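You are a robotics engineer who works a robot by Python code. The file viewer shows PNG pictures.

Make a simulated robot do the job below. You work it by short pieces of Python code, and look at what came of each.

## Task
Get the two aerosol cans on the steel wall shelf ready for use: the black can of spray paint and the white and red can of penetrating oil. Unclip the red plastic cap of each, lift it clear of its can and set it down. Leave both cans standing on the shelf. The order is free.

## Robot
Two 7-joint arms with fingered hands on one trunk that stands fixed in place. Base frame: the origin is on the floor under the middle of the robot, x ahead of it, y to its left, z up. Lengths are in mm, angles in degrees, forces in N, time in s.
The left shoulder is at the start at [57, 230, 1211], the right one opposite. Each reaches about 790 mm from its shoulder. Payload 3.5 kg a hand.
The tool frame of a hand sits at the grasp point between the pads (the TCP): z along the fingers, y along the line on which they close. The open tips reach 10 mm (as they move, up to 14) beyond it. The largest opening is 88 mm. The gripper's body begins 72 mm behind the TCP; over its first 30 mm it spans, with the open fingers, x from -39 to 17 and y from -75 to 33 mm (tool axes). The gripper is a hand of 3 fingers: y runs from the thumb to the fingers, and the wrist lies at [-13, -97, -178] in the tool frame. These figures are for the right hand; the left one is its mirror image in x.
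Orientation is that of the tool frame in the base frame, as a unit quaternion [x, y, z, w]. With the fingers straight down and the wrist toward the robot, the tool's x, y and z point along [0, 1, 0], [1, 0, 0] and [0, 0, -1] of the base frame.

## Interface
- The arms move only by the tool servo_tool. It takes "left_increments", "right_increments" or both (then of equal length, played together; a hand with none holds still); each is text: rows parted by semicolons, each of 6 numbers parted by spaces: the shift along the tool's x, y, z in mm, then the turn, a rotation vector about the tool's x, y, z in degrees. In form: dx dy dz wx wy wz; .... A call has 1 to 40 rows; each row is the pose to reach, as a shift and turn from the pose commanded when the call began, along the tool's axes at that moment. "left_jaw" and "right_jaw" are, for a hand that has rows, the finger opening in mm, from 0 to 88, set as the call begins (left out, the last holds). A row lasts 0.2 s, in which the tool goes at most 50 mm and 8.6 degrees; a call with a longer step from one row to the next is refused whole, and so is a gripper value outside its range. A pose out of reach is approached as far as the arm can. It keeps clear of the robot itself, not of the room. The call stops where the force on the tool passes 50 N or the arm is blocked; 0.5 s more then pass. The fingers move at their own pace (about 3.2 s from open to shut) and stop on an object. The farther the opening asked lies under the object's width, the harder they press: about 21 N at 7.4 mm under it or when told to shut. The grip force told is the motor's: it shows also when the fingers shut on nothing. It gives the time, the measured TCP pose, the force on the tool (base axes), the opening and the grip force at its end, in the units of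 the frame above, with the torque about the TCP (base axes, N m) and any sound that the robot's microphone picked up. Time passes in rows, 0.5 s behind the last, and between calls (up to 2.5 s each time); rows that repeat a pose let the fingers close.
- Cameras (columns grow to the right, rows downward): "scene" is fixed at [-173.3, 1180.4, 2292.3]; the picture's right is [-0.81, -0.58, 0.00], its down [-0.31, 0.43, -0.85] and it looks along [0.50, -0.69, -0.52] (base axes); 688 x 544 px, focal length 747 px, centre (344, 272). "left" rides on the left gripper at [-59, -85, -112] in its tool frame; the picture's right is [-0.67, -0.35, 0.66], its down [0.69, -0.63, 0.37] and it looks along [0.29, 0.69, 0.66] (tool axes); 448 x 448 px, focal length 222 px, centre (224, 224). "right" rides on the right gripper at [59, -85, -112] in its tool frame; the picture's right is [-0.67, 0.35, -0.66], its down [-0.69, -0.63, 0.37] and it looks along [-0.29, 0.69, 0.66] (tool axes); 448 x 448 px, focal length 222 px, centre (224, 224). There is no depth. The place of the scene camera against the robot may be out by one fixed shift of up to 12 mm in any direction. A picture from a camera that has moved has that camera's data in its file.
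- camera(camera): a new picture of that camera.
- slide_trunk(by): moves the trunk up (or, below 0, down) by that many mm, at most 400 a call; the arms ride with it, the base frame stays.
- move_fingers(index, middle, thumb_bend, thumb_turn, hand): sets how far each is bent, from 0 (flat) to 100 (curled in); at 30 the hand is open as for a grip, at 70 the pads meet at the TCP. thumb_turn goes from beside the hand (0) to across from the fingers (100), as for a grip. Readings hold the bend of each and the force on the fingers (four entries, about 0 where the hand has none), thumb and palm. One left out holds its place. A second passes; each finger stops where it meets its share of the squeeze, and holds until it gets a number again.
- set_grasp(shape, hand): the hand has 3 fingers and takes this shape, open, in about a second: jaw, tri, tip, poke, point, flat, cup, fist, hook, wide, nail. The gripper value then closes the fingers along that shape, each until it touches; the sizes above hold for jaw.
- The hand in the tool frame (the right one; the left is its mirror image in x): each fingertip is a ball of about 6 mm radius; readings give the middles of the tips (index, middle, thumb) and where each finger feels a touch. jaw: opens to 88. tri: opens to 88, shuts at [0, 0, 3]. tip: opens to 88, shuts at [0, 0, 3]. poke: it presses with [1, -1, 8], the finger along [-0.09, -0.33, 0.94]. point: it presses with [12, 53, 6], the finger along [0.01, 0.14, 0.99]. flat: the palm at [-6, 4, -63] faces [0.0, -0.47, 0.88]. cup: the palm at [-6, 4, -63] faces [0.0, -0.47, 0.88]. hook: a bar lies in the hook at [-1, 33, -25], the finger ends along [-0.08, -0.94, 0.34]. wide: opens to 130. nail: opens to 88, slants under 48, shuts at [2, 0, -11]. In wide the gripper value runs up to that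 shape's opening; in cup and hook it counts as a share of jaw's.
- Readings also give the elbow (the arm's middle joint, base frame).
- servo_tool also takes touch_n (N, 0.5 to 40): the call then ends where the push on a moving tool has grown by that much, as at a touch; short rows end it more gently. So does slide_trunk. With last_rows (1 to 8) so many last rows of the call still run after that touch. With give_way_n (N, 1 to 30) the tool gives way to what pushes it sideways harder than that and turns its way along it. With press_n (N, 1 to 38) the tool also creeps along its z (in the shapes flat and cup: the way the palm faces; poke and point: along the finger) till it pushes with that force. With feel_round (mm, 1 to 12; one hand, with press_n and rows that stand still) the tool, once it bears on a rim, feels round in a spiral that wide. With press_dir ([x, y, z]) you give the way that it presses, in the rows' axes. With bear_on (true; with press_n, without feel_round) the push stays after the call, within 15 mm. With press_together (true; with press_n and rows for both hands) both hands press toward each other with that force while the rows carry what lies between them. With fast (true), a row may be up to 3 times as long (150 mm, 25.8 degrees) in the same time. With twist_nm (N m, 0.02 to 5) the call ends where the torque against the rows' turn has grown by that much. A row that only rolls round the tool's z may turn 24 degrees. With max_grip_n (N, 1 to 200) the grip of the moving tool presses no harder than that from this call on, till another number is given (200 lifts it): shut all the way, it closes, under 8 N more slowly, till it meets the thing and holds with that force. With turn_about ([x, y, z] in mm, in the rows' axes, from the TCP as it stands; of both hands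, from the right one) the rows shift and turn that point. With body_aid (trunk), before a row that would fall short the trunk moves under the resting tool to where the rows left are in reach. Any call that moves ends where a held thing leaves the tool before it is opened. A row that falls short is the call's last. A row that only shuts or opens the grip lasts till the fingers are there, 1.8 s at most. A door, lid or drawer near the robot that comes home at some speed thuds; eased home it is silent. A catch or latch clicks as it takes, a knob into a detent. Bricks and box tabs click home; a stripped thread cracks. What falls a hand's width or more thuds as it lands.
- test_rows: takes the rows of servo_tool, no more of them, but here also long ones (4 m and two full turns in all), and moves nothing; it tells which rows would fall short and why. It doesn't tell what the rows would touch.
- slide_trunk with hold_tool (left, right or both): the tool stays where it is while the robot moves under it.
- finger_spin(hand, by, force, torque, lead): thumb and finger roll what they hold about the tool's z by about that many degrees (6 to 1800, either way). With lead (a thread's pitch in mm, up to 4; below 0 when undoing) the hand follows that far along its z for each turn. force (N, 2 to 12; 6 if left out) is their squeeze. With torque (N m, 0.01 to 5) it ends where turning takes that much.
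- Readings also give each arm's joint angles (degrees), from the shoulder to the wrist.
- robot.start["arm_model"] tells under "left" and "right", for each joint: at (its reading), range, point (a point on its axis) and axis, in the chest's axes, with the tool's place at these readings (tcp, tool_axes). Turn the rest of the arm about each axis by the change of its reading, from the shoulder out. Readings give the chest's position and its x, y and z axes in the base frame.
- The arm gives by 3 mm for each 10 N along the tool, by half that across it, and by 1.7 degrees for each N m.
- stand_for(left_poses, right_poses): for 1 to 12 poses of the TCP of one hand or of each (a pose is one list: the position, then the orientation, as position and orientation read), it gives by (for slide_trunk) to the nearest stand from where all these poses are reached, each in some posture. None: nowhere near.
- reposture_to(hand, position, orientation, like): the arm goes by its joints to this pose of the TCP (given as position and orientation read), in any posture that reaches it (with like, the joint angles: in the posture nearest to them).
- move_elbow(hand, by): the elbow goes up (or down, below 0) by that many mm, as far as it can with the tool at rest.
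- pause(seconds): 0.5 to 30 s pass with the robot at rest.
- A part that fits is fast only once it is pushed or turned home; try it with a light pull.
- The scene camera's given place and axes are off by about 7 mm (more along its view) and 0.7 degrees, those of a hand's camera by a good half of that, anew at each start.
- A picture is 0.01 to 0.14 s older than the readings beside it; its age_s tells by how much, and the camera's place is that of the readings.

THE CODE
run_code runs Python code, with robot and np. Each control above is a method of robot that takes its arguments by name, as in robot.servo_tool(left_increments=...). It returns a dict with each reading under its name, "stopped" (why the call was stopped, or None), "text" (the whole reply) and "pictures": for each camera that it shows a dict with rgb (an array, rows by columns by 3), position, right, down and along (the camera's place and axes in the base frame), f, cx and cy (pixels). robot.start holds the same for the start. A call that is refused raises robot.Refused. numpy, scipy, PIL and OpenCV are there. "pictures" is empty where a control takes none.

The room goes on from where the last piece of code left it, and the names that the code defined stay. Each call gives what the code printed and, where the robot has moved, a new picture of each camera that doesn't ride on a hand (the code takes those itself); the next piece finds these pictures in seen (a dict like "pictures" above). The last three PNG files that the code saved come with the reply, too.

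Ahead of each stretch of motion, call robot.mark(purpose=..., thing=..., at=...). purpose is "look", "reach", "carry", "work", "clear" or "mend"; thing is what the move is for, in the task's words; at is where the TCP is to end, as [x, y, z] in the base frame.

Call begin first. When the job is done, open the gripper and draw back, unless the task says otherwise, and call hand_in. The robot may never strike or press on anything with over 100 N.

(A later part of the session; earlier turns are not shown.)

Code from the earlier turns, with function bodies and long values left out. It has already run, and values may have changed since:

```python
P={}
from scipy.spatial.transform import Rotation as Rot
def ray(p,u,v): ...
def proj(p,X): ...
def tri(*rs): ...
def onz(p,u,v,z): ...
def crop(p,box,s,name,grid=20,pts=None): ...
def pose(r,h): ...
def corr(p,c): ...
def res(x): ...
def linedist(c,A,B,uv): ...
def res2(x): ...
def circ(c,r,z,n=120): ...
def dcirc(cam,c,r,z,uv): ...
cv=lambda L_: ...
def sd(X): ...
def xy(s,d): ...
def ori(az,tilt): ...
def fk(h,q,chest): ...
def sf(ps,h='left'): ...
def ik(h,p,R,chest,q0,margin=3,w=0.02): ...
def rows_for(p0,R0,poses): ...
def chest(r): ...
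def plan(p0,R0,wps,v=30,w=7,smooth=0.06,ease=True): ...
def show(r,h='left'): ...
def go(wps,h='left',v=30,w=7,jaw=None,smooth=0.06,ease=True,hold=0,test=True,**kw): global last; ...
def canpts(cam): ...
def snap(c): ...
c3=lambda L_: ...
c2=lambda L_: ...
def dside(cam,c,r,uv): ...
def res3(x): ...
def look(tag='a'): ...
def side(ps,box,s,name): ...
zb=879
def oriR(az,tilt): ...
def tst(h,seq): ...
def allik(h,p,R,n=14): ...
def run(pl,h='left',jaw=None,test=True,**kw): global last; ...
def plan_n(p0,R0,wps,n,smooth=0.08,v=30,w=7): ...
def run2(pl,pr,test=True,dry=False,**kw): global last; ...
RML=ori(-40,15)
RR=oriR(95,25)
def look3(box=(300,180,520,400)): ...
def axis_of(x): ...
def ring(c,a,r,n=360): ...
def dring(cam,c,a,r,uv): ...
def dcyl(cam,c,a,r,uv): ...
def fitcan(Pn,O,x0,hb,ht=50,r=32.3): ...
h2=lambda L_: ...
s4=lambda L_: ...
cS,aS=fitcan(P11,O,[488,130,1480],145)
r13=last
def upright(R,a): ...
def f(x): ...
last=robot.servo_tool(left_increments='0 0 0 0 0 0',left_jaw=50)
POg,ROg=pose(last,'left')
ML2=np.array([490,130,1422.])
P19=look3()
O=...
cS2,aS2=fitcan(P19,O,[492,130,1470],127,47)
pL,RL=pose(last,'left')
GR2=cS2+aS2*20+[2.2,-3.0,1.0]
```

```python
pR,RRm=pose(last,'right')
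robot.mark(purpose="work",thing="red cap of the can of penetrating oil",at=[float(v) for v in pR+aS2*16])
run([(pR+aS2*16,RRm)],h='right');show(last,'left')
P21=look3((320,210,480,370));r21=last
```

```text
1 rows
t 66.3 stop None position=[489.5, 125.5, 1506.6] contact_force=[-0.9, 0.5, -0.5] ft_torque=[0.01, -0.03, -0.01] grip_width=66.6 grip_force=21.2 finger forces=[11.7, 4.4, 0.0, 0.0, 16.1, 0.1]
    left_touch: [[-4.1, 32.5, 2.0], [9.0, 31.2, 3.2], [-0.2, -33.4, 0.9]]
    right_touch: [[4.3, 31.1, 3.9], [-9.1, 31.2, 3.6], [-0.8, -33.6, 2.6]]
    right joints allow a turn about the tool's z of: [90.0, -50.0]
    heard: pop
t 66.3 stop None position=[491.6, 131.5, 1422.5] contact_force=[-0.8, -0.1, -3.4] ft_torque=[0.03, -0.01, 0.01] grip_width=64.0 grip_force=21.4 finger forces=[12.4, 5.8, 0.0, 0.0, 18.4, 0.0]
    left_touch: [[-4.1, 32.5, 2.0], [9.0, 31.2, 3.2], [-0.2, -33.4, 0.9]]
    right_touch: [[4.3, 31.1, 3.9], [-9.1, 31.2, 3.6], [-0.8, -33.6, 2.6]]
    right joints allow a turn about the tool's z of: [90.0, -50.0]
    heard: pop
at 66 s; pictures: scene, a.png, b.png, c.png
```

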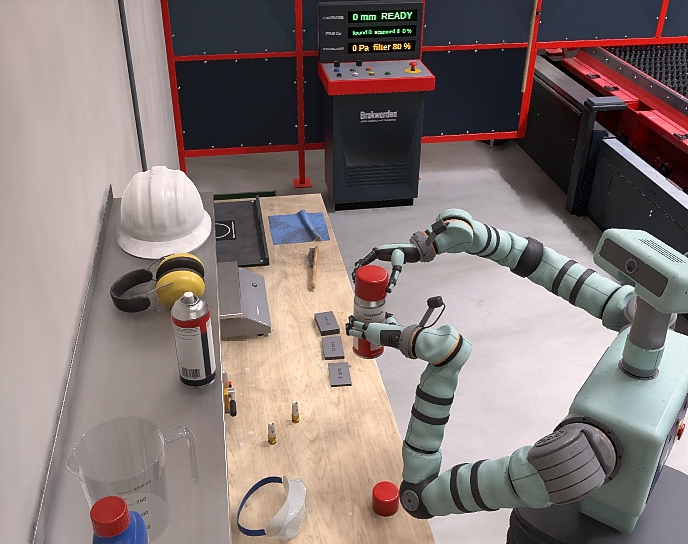

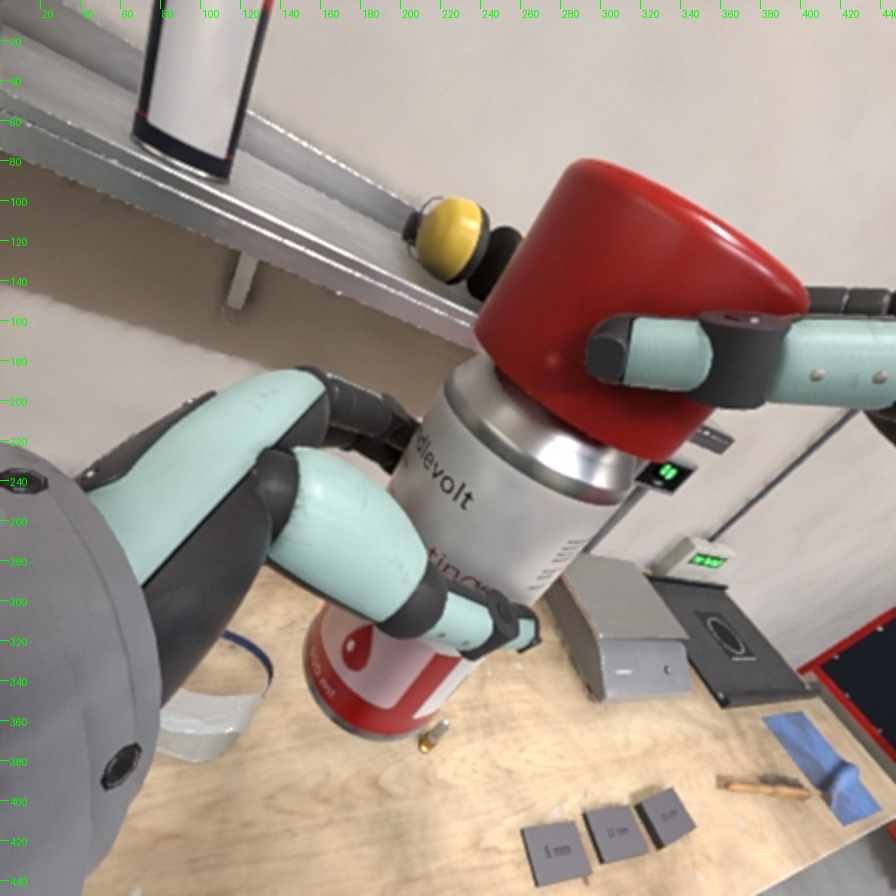

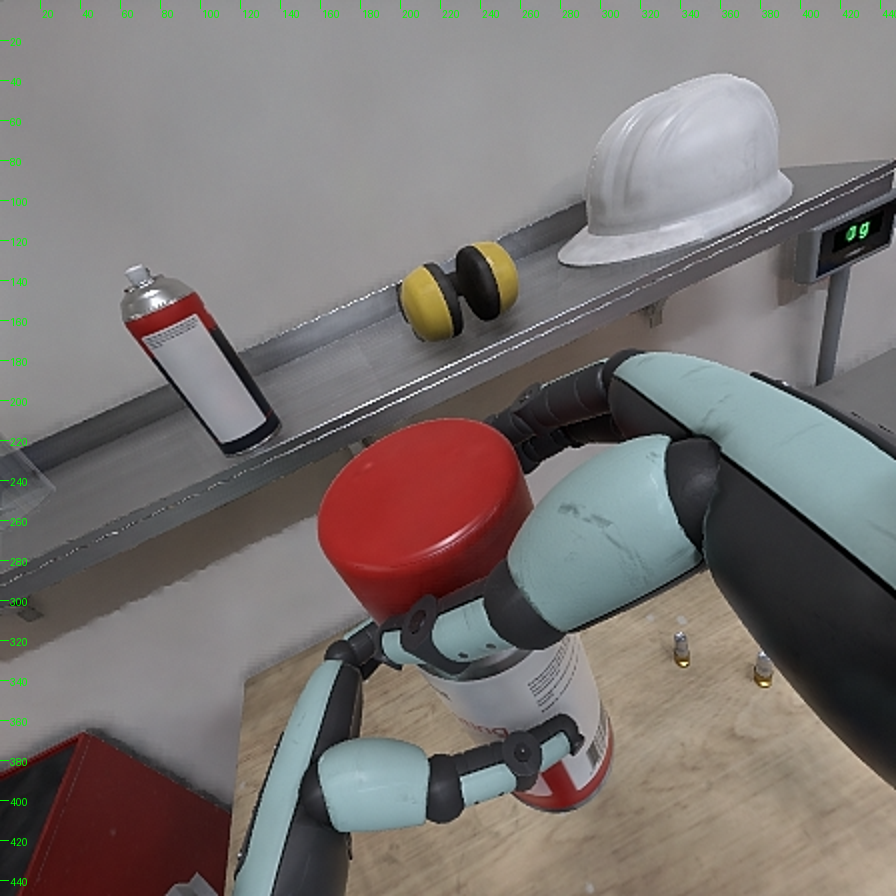

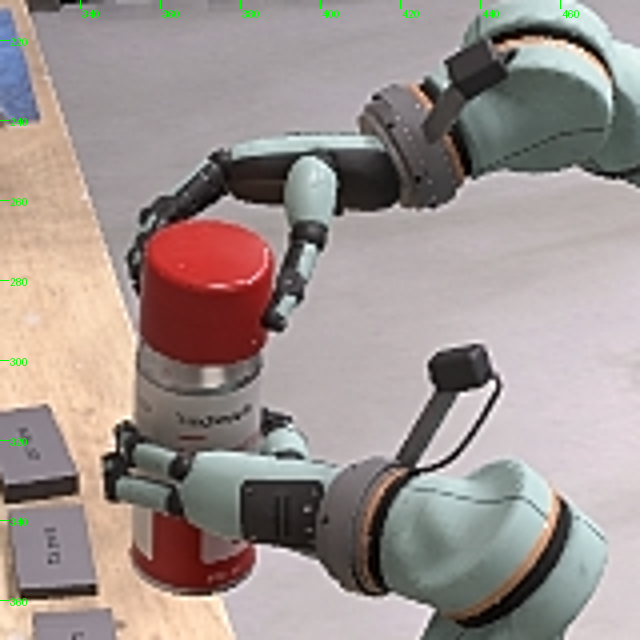

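```python
pR,RRm=pose(last,'right');pL,RL=pose(last,'left')
RRs=upright(RRm,aS2);ROs=ROg*Rot.from_rotvec([0,np.radians(0.8),0])
K2=np.array([515,30,zb+22.])
n=36
pr=[(pR+aS2*s,RRm) for s in(10,26,41)]+plan_n(pR+aS2*44,RRm,[(pR+aS2*46+[0,-10,3],RRm),([492,40,1535],RRs),(K2+[0,0,18],RRs)],n-3,smooth=0.025)
pl=[(pL,RL)]*4+plan_n(pL,RL,[([490,420,1527],ori(-2,15)),([508,560,1530],ori(16,15.5)),(POg+[0,0,13],ROs)],29,smooth=.05)
pl+=[pl[-1]]*(n-len(pl))
t=tst('right',pr+[(K2-[0,0,6],RRs),(K2+[5,-60,70],RRs)]);print(t)
if 'every row' in t:
    robot.mark(purpose="carry",thing="red cap of the penetrating oil to the bench, and the white and red can back to the shelf",at=[float(v) for v in K2])
    if run2(pl,pr):
        P22=look3((110,260,330,480));r22=last
```

```text
right hand would fall short: row 37 (row 37: the arm is stretched; short by 6.0 mm and 0.0 degrees; another posture of the arm reaches the last pose; with body_aid the robot looks for a place from which the rows are in reach)
at 66 s; pictures: scene
```

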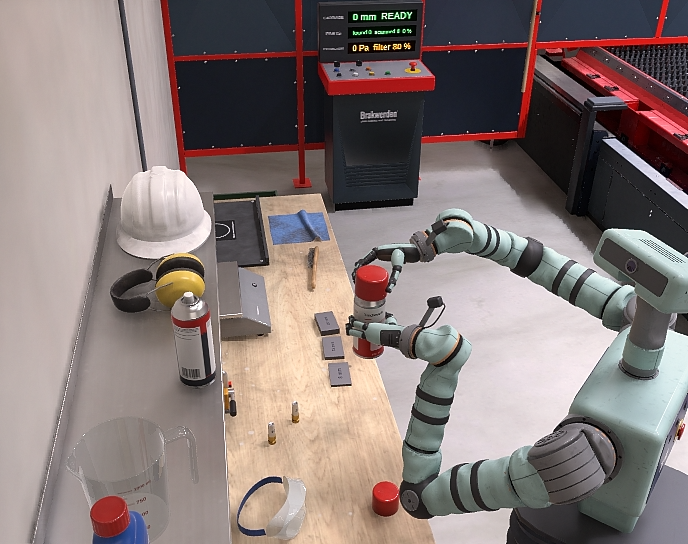

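```python
for K2,dz in(([502,33,zb+22.],0),([502,33,zb+22.],-4),([497,33,zb+22.],-4)):
    K2=np.array(K2);RRs=Rot.from_rotvec([0,0,np.radians(dz)])*upright(RRm,aS2)
    pr=[(pR+aS2*s,RRm) for s in(10,26,41)]+plan_n(pR+aS2*44,RRm,[(pR+aS2*46+[0,-10,3],RRm),([490,40,1535],RRs),(K2+[0,0,18],RRs)],n-3,smooth=0.025)
    t=tst('right',pr+[(K2-[0,0,6],RRs),(K2+[5,-60,70],RRs)]);print(K2,dz,t)
    if 'every row' in t:
        robot.mark(purpose="carry",thing="red cap of the penetrating oil to the bench, and the white and red can back to the shelf",at=[float(v) for v in K2])
        if run2(pl,pr):
            P22=look3((110,260,330,480));r22=last
        break
```

```text
[502.  33. 901.] 0 every row is in reach
36 rows
t 74.8 stop None position=[580.7, 617.1, 1518.6] contact_force=[0.6, 0.3, -2.9] ft_torque=[0.01, -0.03, 0.0] grip_width=64.0 grip_force=21.1 finger forces=[12.1, 6.5, 0.1, 0.0, 18.8, 0.0]
    left_touch: [[-4.4, 32.3, 2.2], [8.9, 31.8, 2.4], [1.3, -33.9, 1.5]]
    right_touch: [[5.2, 30.3, 3.9], [-9.2, 31.0, 5.0], [1.3, -33.5, 2.7]]
    left joints allow a turn about the tool's z of: [190.0, -70.0]
    right joints allow a turn about the tool's z of: [90.0, -10.0]
t 74.8 stop None position=[502.2, 34.6, 917.4] contact_force=[-0.5, -0.4, 0.2] ft_torque=[0.0, 0.0, 0.0] grip_width=64.4 grip_force=21.1 finger forces=[12.0, 4.3, 0.0, 0.0, 16.4, 0.0]
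    left_touch: [[-4.4, 32.3, 2.2], [8.9, 31.8, 2.4], [1.3, -33.9, 1.5]]
    right_touch: [[5.2, 30.3, 3.9], [-9.2, 31.0, 5.0], [1.3, -33.5, 2.7]]
    left joints allow a turn about the tool's z of: [190.0, -70.0]
    right joints allow a turn about the tool's z of: [90.0, -10.0]
[60.6, 54.6, 4.5, 73.2, 19.1, -96.7, 142.5] [53.1, 16.5, -102.1, 44.2, -108.2, -31.5, -82.8]
at 75 s; pictures: scene, a.png, b.png, c.png
```

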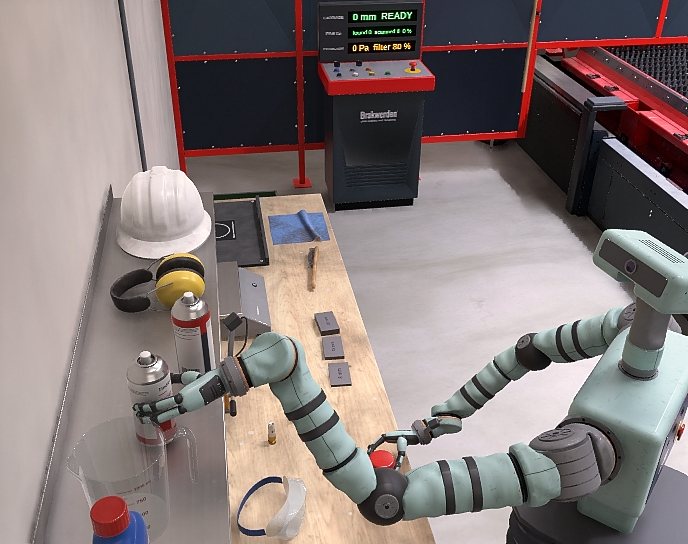

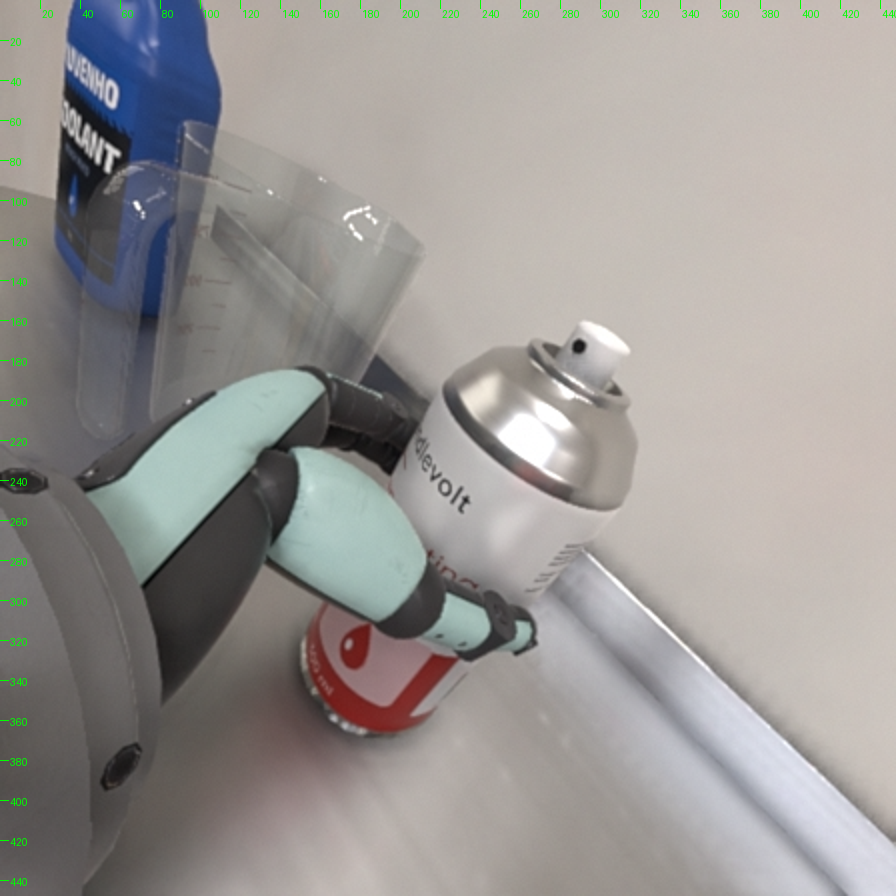

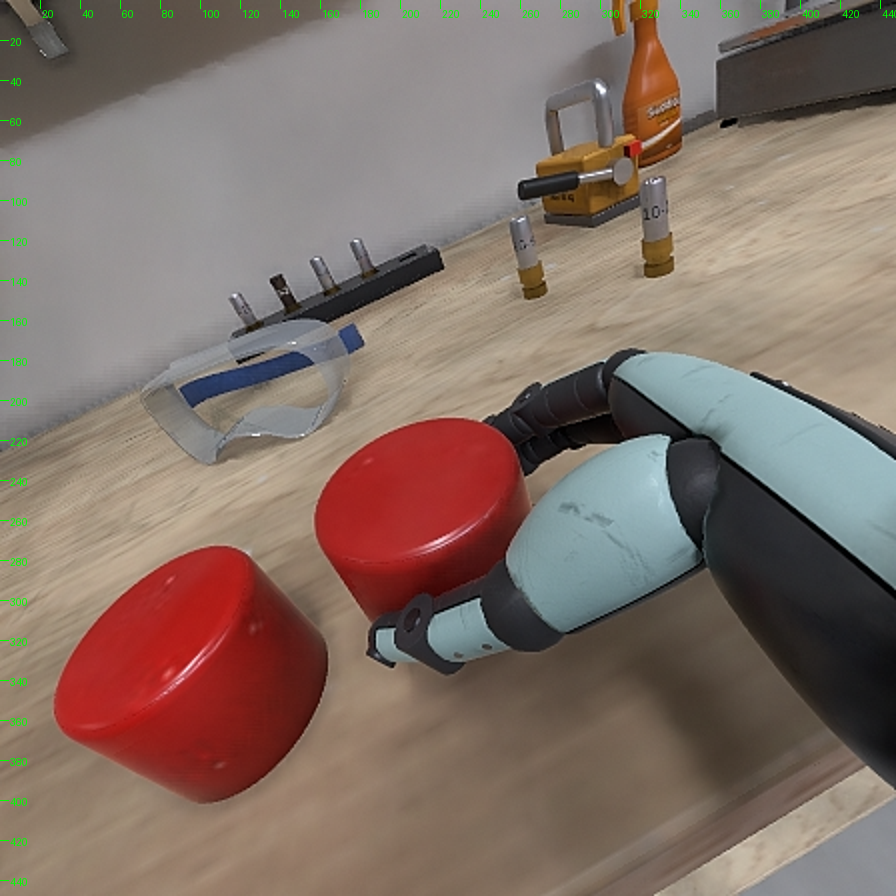

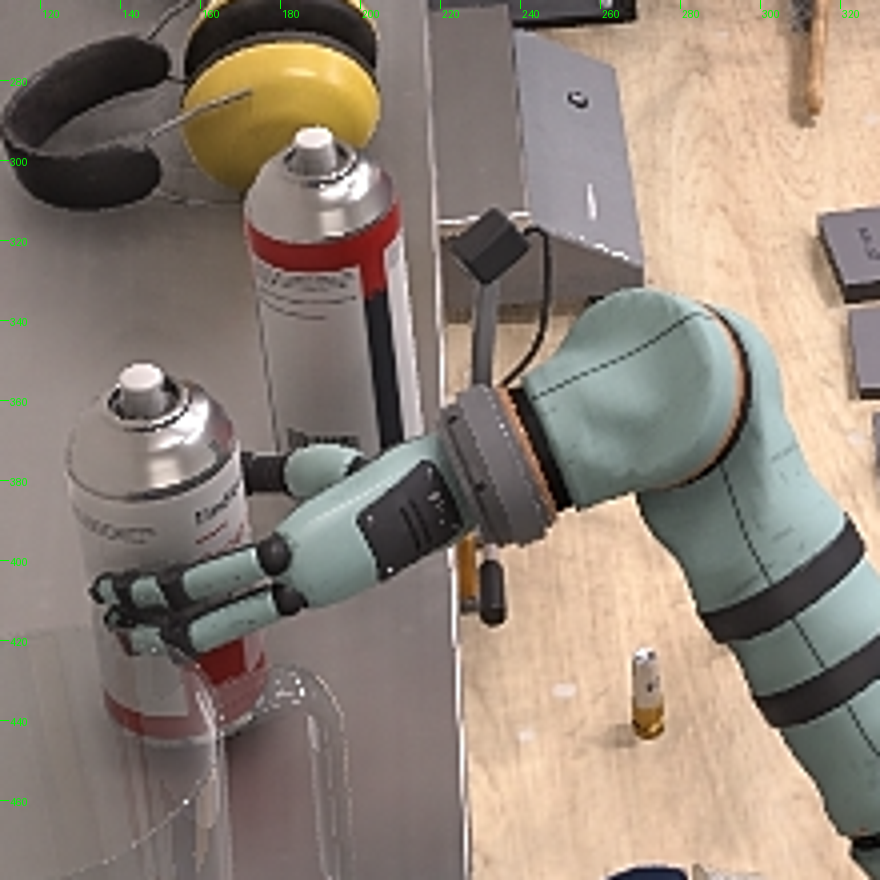

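```python
pL,RL=pose(last,'left')
robot.mark(purpose="carry",thing="white and red can of penetrating oil",at=[float(v) for v in POg])
run([(pL-[0,0,s],RL) for s in(3,6,8,10,11.5,13,14.5,16)],touch_n=3)
pR,RRm=pose(last,'right')
robot.mark(purpose="carry",thing="red cap of the can of penetrating oil",at=[float(v) for v in K2])
run([(pR-[0,0,s],RRm) for s in(4,8,12,15,17,19,21,23)],h='right',touch_n=2,test=False);show(last,'left')
P23=look3((110,260,330,480));r23=last
```

```text
8 rows
t 76.5 stop stopped in row 6 (left hand): the force on the tool changed by as much as was asked; the commanded pose now lies on the row's line, as far along as the tool got position=[580.0, 615.7, 1509.0] contact_force=[0.0, 0.1, -0.3] ft_torque=[0.0, 0.03, 0.0] grip_width=64.8 grip_force=21.0 finger forces=[12.3, 6.4, 0.0, 0.0, 18.8, 0.0]
    left_touch: [[-5.3, 32.1, 2.1], [8.8, 31.2, 3.3], [0.0, -34.0, 1.2]]
    right_touch: [[4.6, 29.5, 3.8], [-8.6, 30.5, 4.2], [-1.3, -35.6, 3.4]]
    left joints allow a turn about the tool's z of: [200.0, -70.0]
    stopped in row 6 (left hand): the force on the tool changed by as much as was asked; the commanded pose now lies on the row's line, as far along as the tool got
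8 rows
t 78.6 stop stopped in row 8 (right hand): the force on the tool changed by as much as was asked; the commanded pose now lies on the row's line, as far along as the tool got position=[502.3, 33.2, 900.1] contact_force=[-0.1, -0.7, 0.4] ft_torque=[-0.02, -0.03, -0.01] grip_width=62.9 grip_force=21.0 finger forces=[12.0, 4.5, 0.0, 0.0, 16.4, 0.0]
    left_touch: [[-5.7, 31.7, 2.5], [8.9, 32.6, 3.5], [0.4, -34.1, 1.1]]
    right_touch: [[4.0, 30.2, 3.5], [-9.4, 29.9, 5.4], [1.1, -35.7, 3.7]]
    right joints allow a turn about the tool's z of: [40.0, 0.0]
    stopped in row 8 (right hand): the force on the tool changed by as much as was asked; the commanded pose now lies on the row's line, as far along as the tool got
t 78.6 stop stopped in row 8 (right hand): the force on the tool changed by as much as was asked; the commanded pose now lies on the row's line, as far along as the tool got position=[578.2, 615.8, 1510.6] contact_force=[-0.3, -0.1, -1.8] ft_torque=[0.03, 0.0, 0.04] grip_width=64.8 grip_force=21.2 finger forces=[12.3, 6.3, 0.0, 0.0, 18.6, 0.2]
    left_touch: [[-5.7, 31.7, 2.5], [8.9, 32.6, 3.5], [0.4, -34.1, 1.1]]
    right_touch: [[4.0, 30.2, 3.5], [-9.4, 29.9, 5.4], [1.1, -35.7, 3.7]]
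    right joints allow a turn about the tool's z of: [40.0, 0.0]
    stopped in row 8 (right hand): the force on the tool changed by as much as was asked; the commanded pose now lies on the row's line, as far along as the tool got
at 79 s; pictures: scene, a.png, b.png, c.png
```

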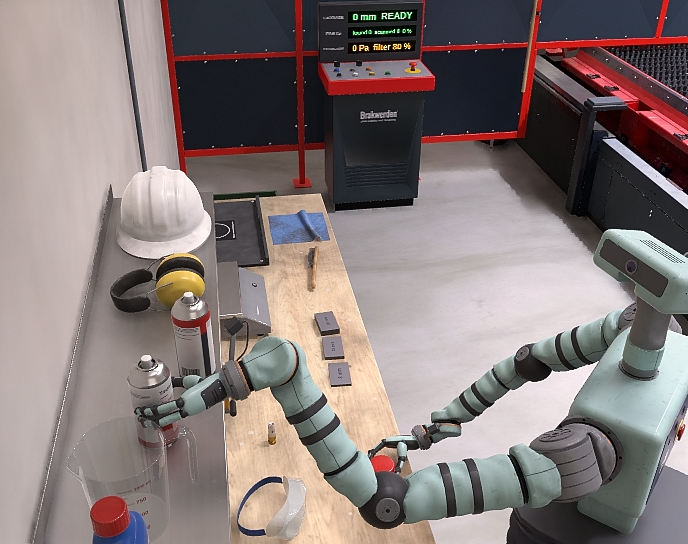

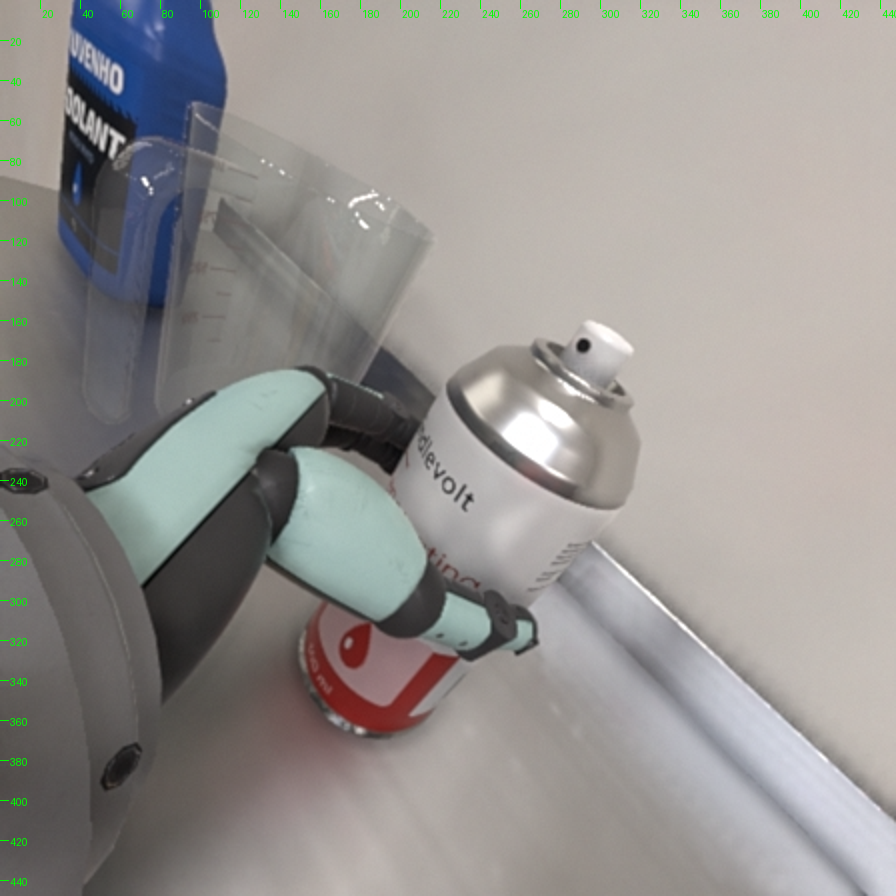

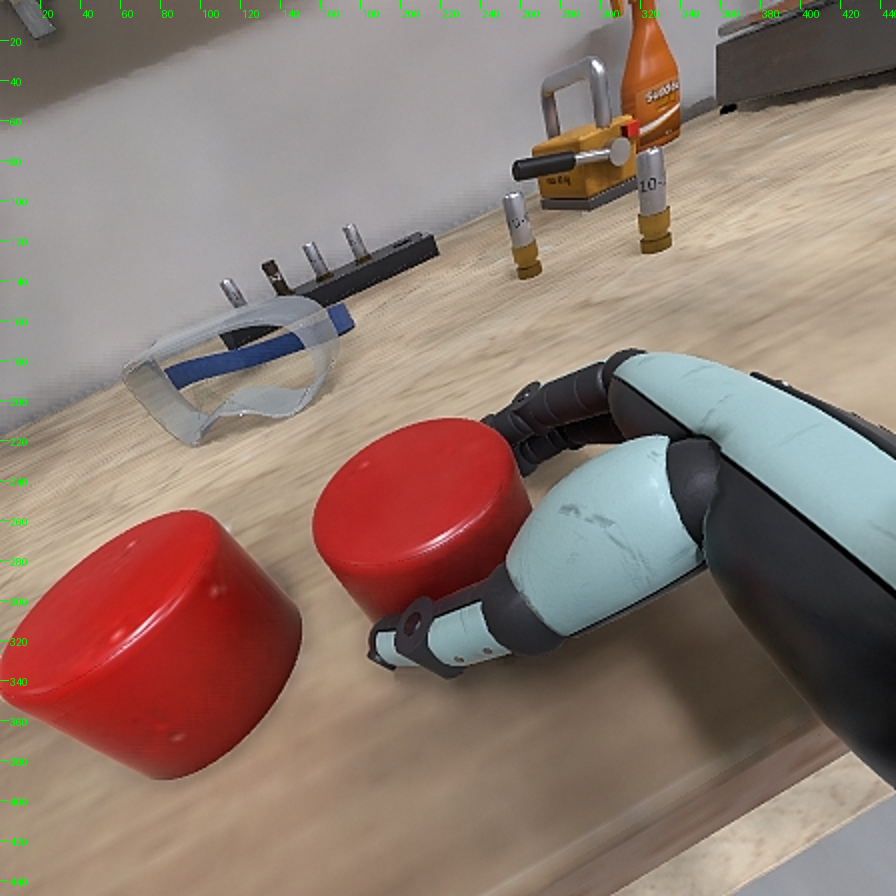

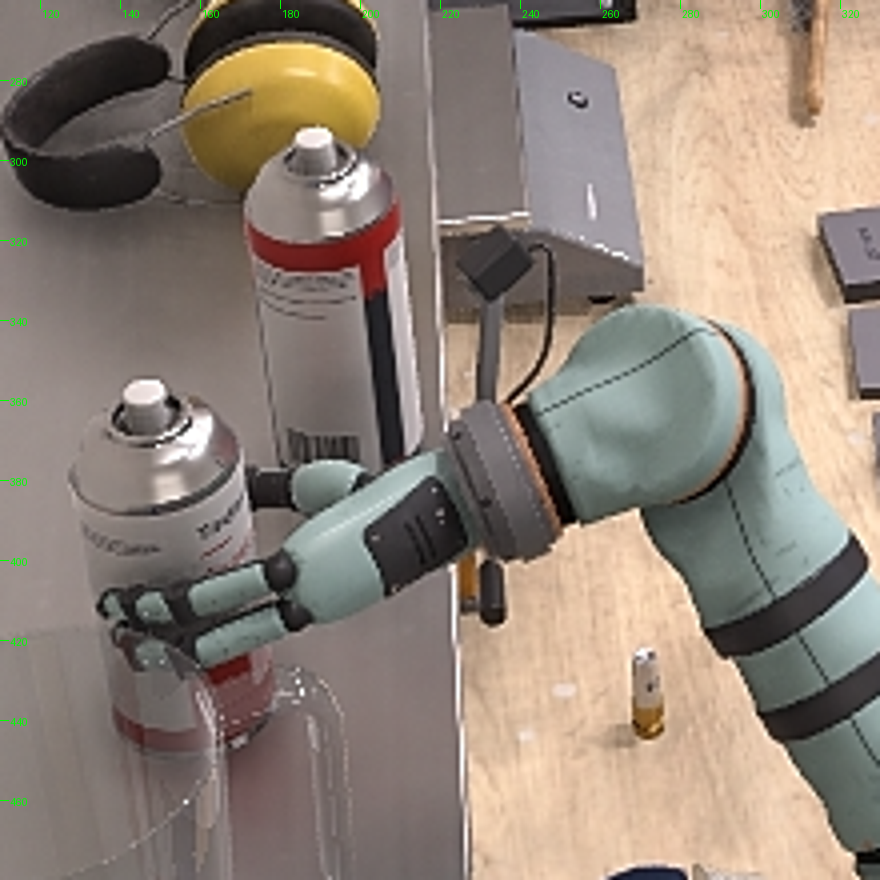

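```python
pR,RRm=pose(last,'right');pL,RL=pose(last,'left')
robot.mark(purpose="clear",thing="can of penetrating oil and its red cap",at=[440.,490.,1530.])
run2([(pL-[0,0,.7],RL)]*3,[(pR,RRm)]*3,left_jaw=88,right_jaw=88,test=False)
if last['left_grip_width']>80 and last['right_grip_width']>80:
    pR,RRm=pose(last,'right');pL,RL=pose(last,'left');n=13
    pl=plan_n(pL,RL,[(pL+[-62,-23,4],RL),([440,490,1530],ori(10,15))],n,smooth=.06)
    pr=plan_n(pR,RRm,[(pR+[4,-45,55],RRm),([470,-90,1090],RRm)],n,smooth=.05)
    run2(pl,pr)
P24=look3((40,250,260,544));r24=last
side([P['scene'],P24['scene']],(40,150,440,544),2,'c.png')
```

```text
3 rows
t 80.8 stop None position=[578.3, 616.2, 1510.4] contact_force=[-0.1, 0.2, -0.4] ft_torque=[0.01, 0.0, 0.0] grip_width=81.9 grip_force=0.1 finger forces=[0.0, 0.1, 0.0, 0.0, 0.0, 0.0]
    left_mean force: [0.22, -0.42, -0.16]
    right_mean force: [0.04, -0.06, 0.08]
    left joints allow a turn about the tool's z of: [200.0, -70.0]
    right joints allow a turn about the tool's z of: [40.0, 0.0]
t 80.8 stop None position=[502.5, 33.1, 900.0] contact_force=[0.1, 0.3, 0.3] ft_torque=[0.03, 0.02, 0.04] grip_width=87.6 grip_force=0.2 finger forces=[0.0, 0.0, 0.0, 0.0, 0.0, 0.0]
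    left_mean force: [0.22, -0.42, -0.16]
    right_mean force: [0.04, -0.06, 0.08]
    left joints allow a turn about the tool's z of: [200.0, -70.0]
    right joints allow a turn about the tool's z of: [40.0, 0.0]
[59.0, 54.2, 5.1, 74.2, 18.7, -96.5, 142.9] [51.6, 11.2, -105.5, 33.6, -110.5, -36.6, -74.4]
13 rows
t 84.7 stop None position=[441.2, 490.2, 1528.9] contact_force=[0.5, 0.2, 0.8] ft_torque=[-0.01, -0.01, -0.05] grip_width=81.9 grip_force=0.1 finger forces=[0.0, 0.0, 0.0, 0.0, 0.0, 0.0]
    left joints allow a turn about the tool's z of: [130.0, -130.0]
    right joints allow a turn about the tool's z of: [0.0, -110.0]
t 84.7 stop None position=[470.4, -89.1, 1090.5] contact_force=[-0.6, -0.4, -0.7] ft_torque=[-0.01, -0.01, 0.03] grip_width=87.6 grip_force=0.0 finger forces=[0.1, 0.0, 0.1, 0.1, 0.0, 0.0]
    left joints allow a turn about the tool's z of: [130.0, -130.0]
    right joints allow a turn about the tool's z of: [0.0, -110.0]
[54.3, 37.1, 24.8, 121.0, 37.0, -140.6, 139.1] [57.7, 59.5, -88.9, 99.0, -98.9, -12.4, -107.1]
at 85 s; pictures: scene, a.png, b.png, c.png
```

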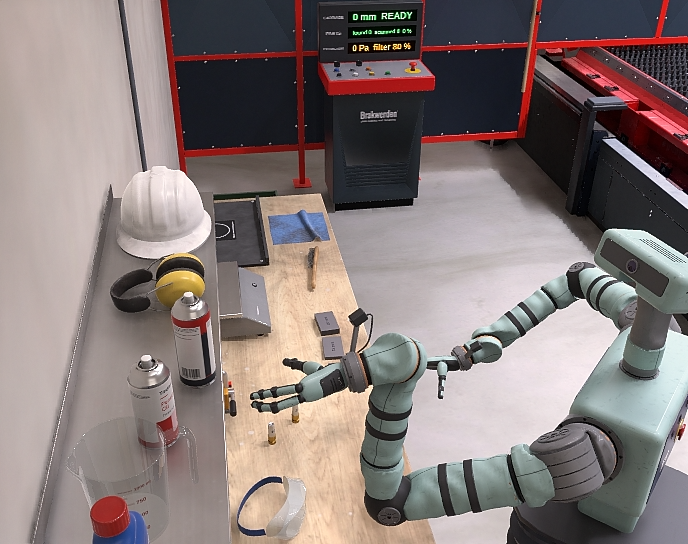

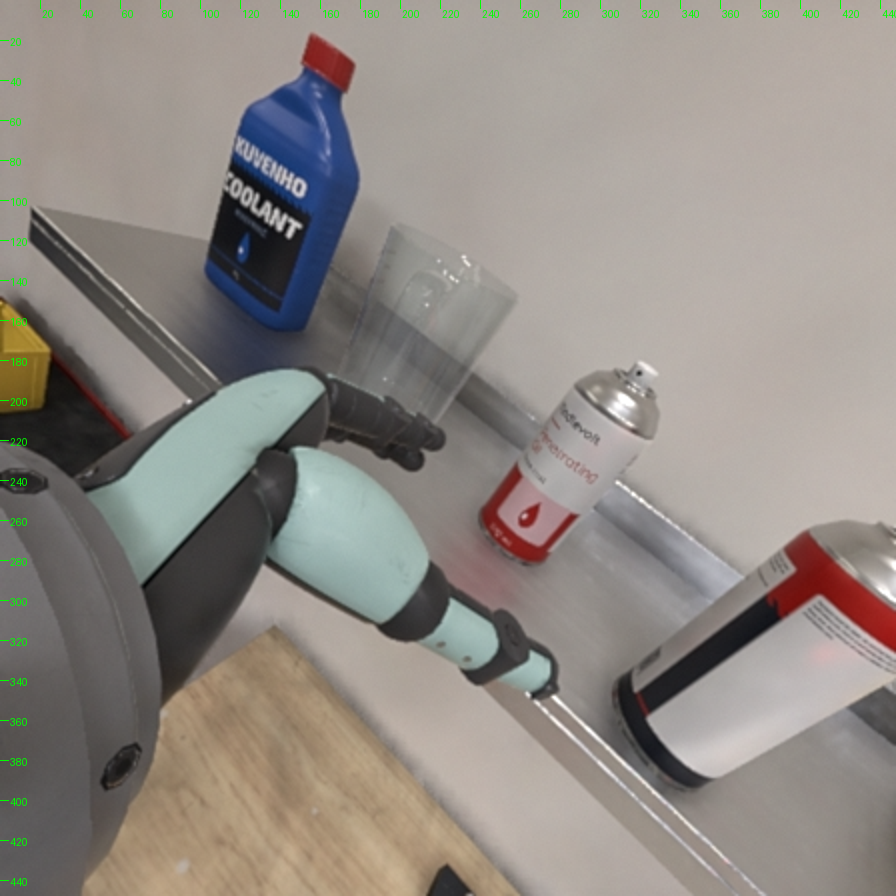

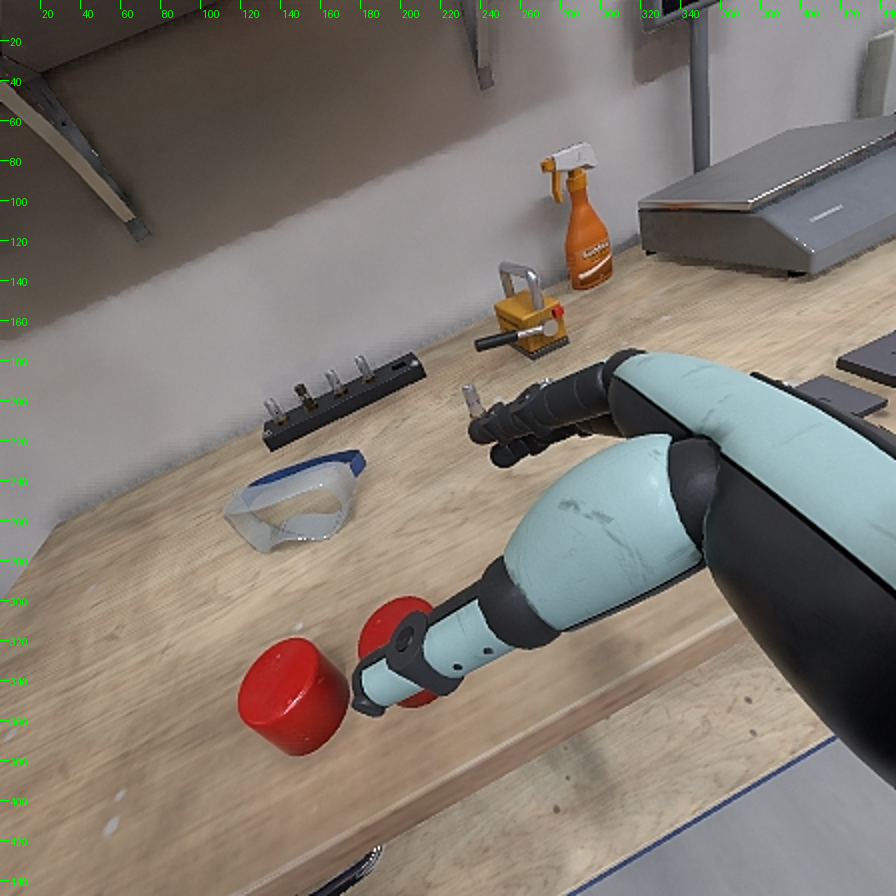

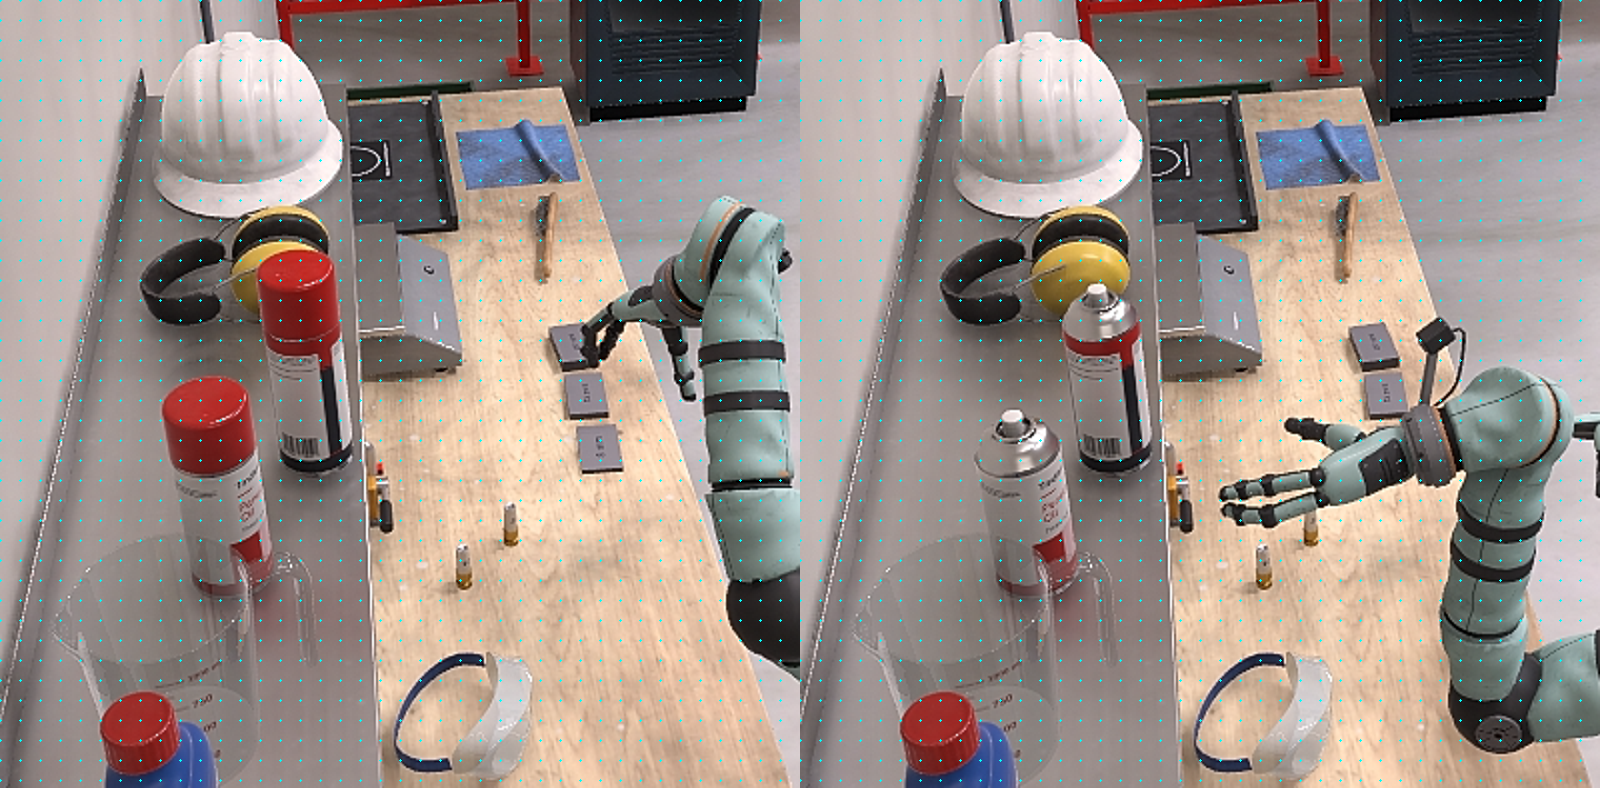

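Request:
hand_in()

```text
Handed in.
```

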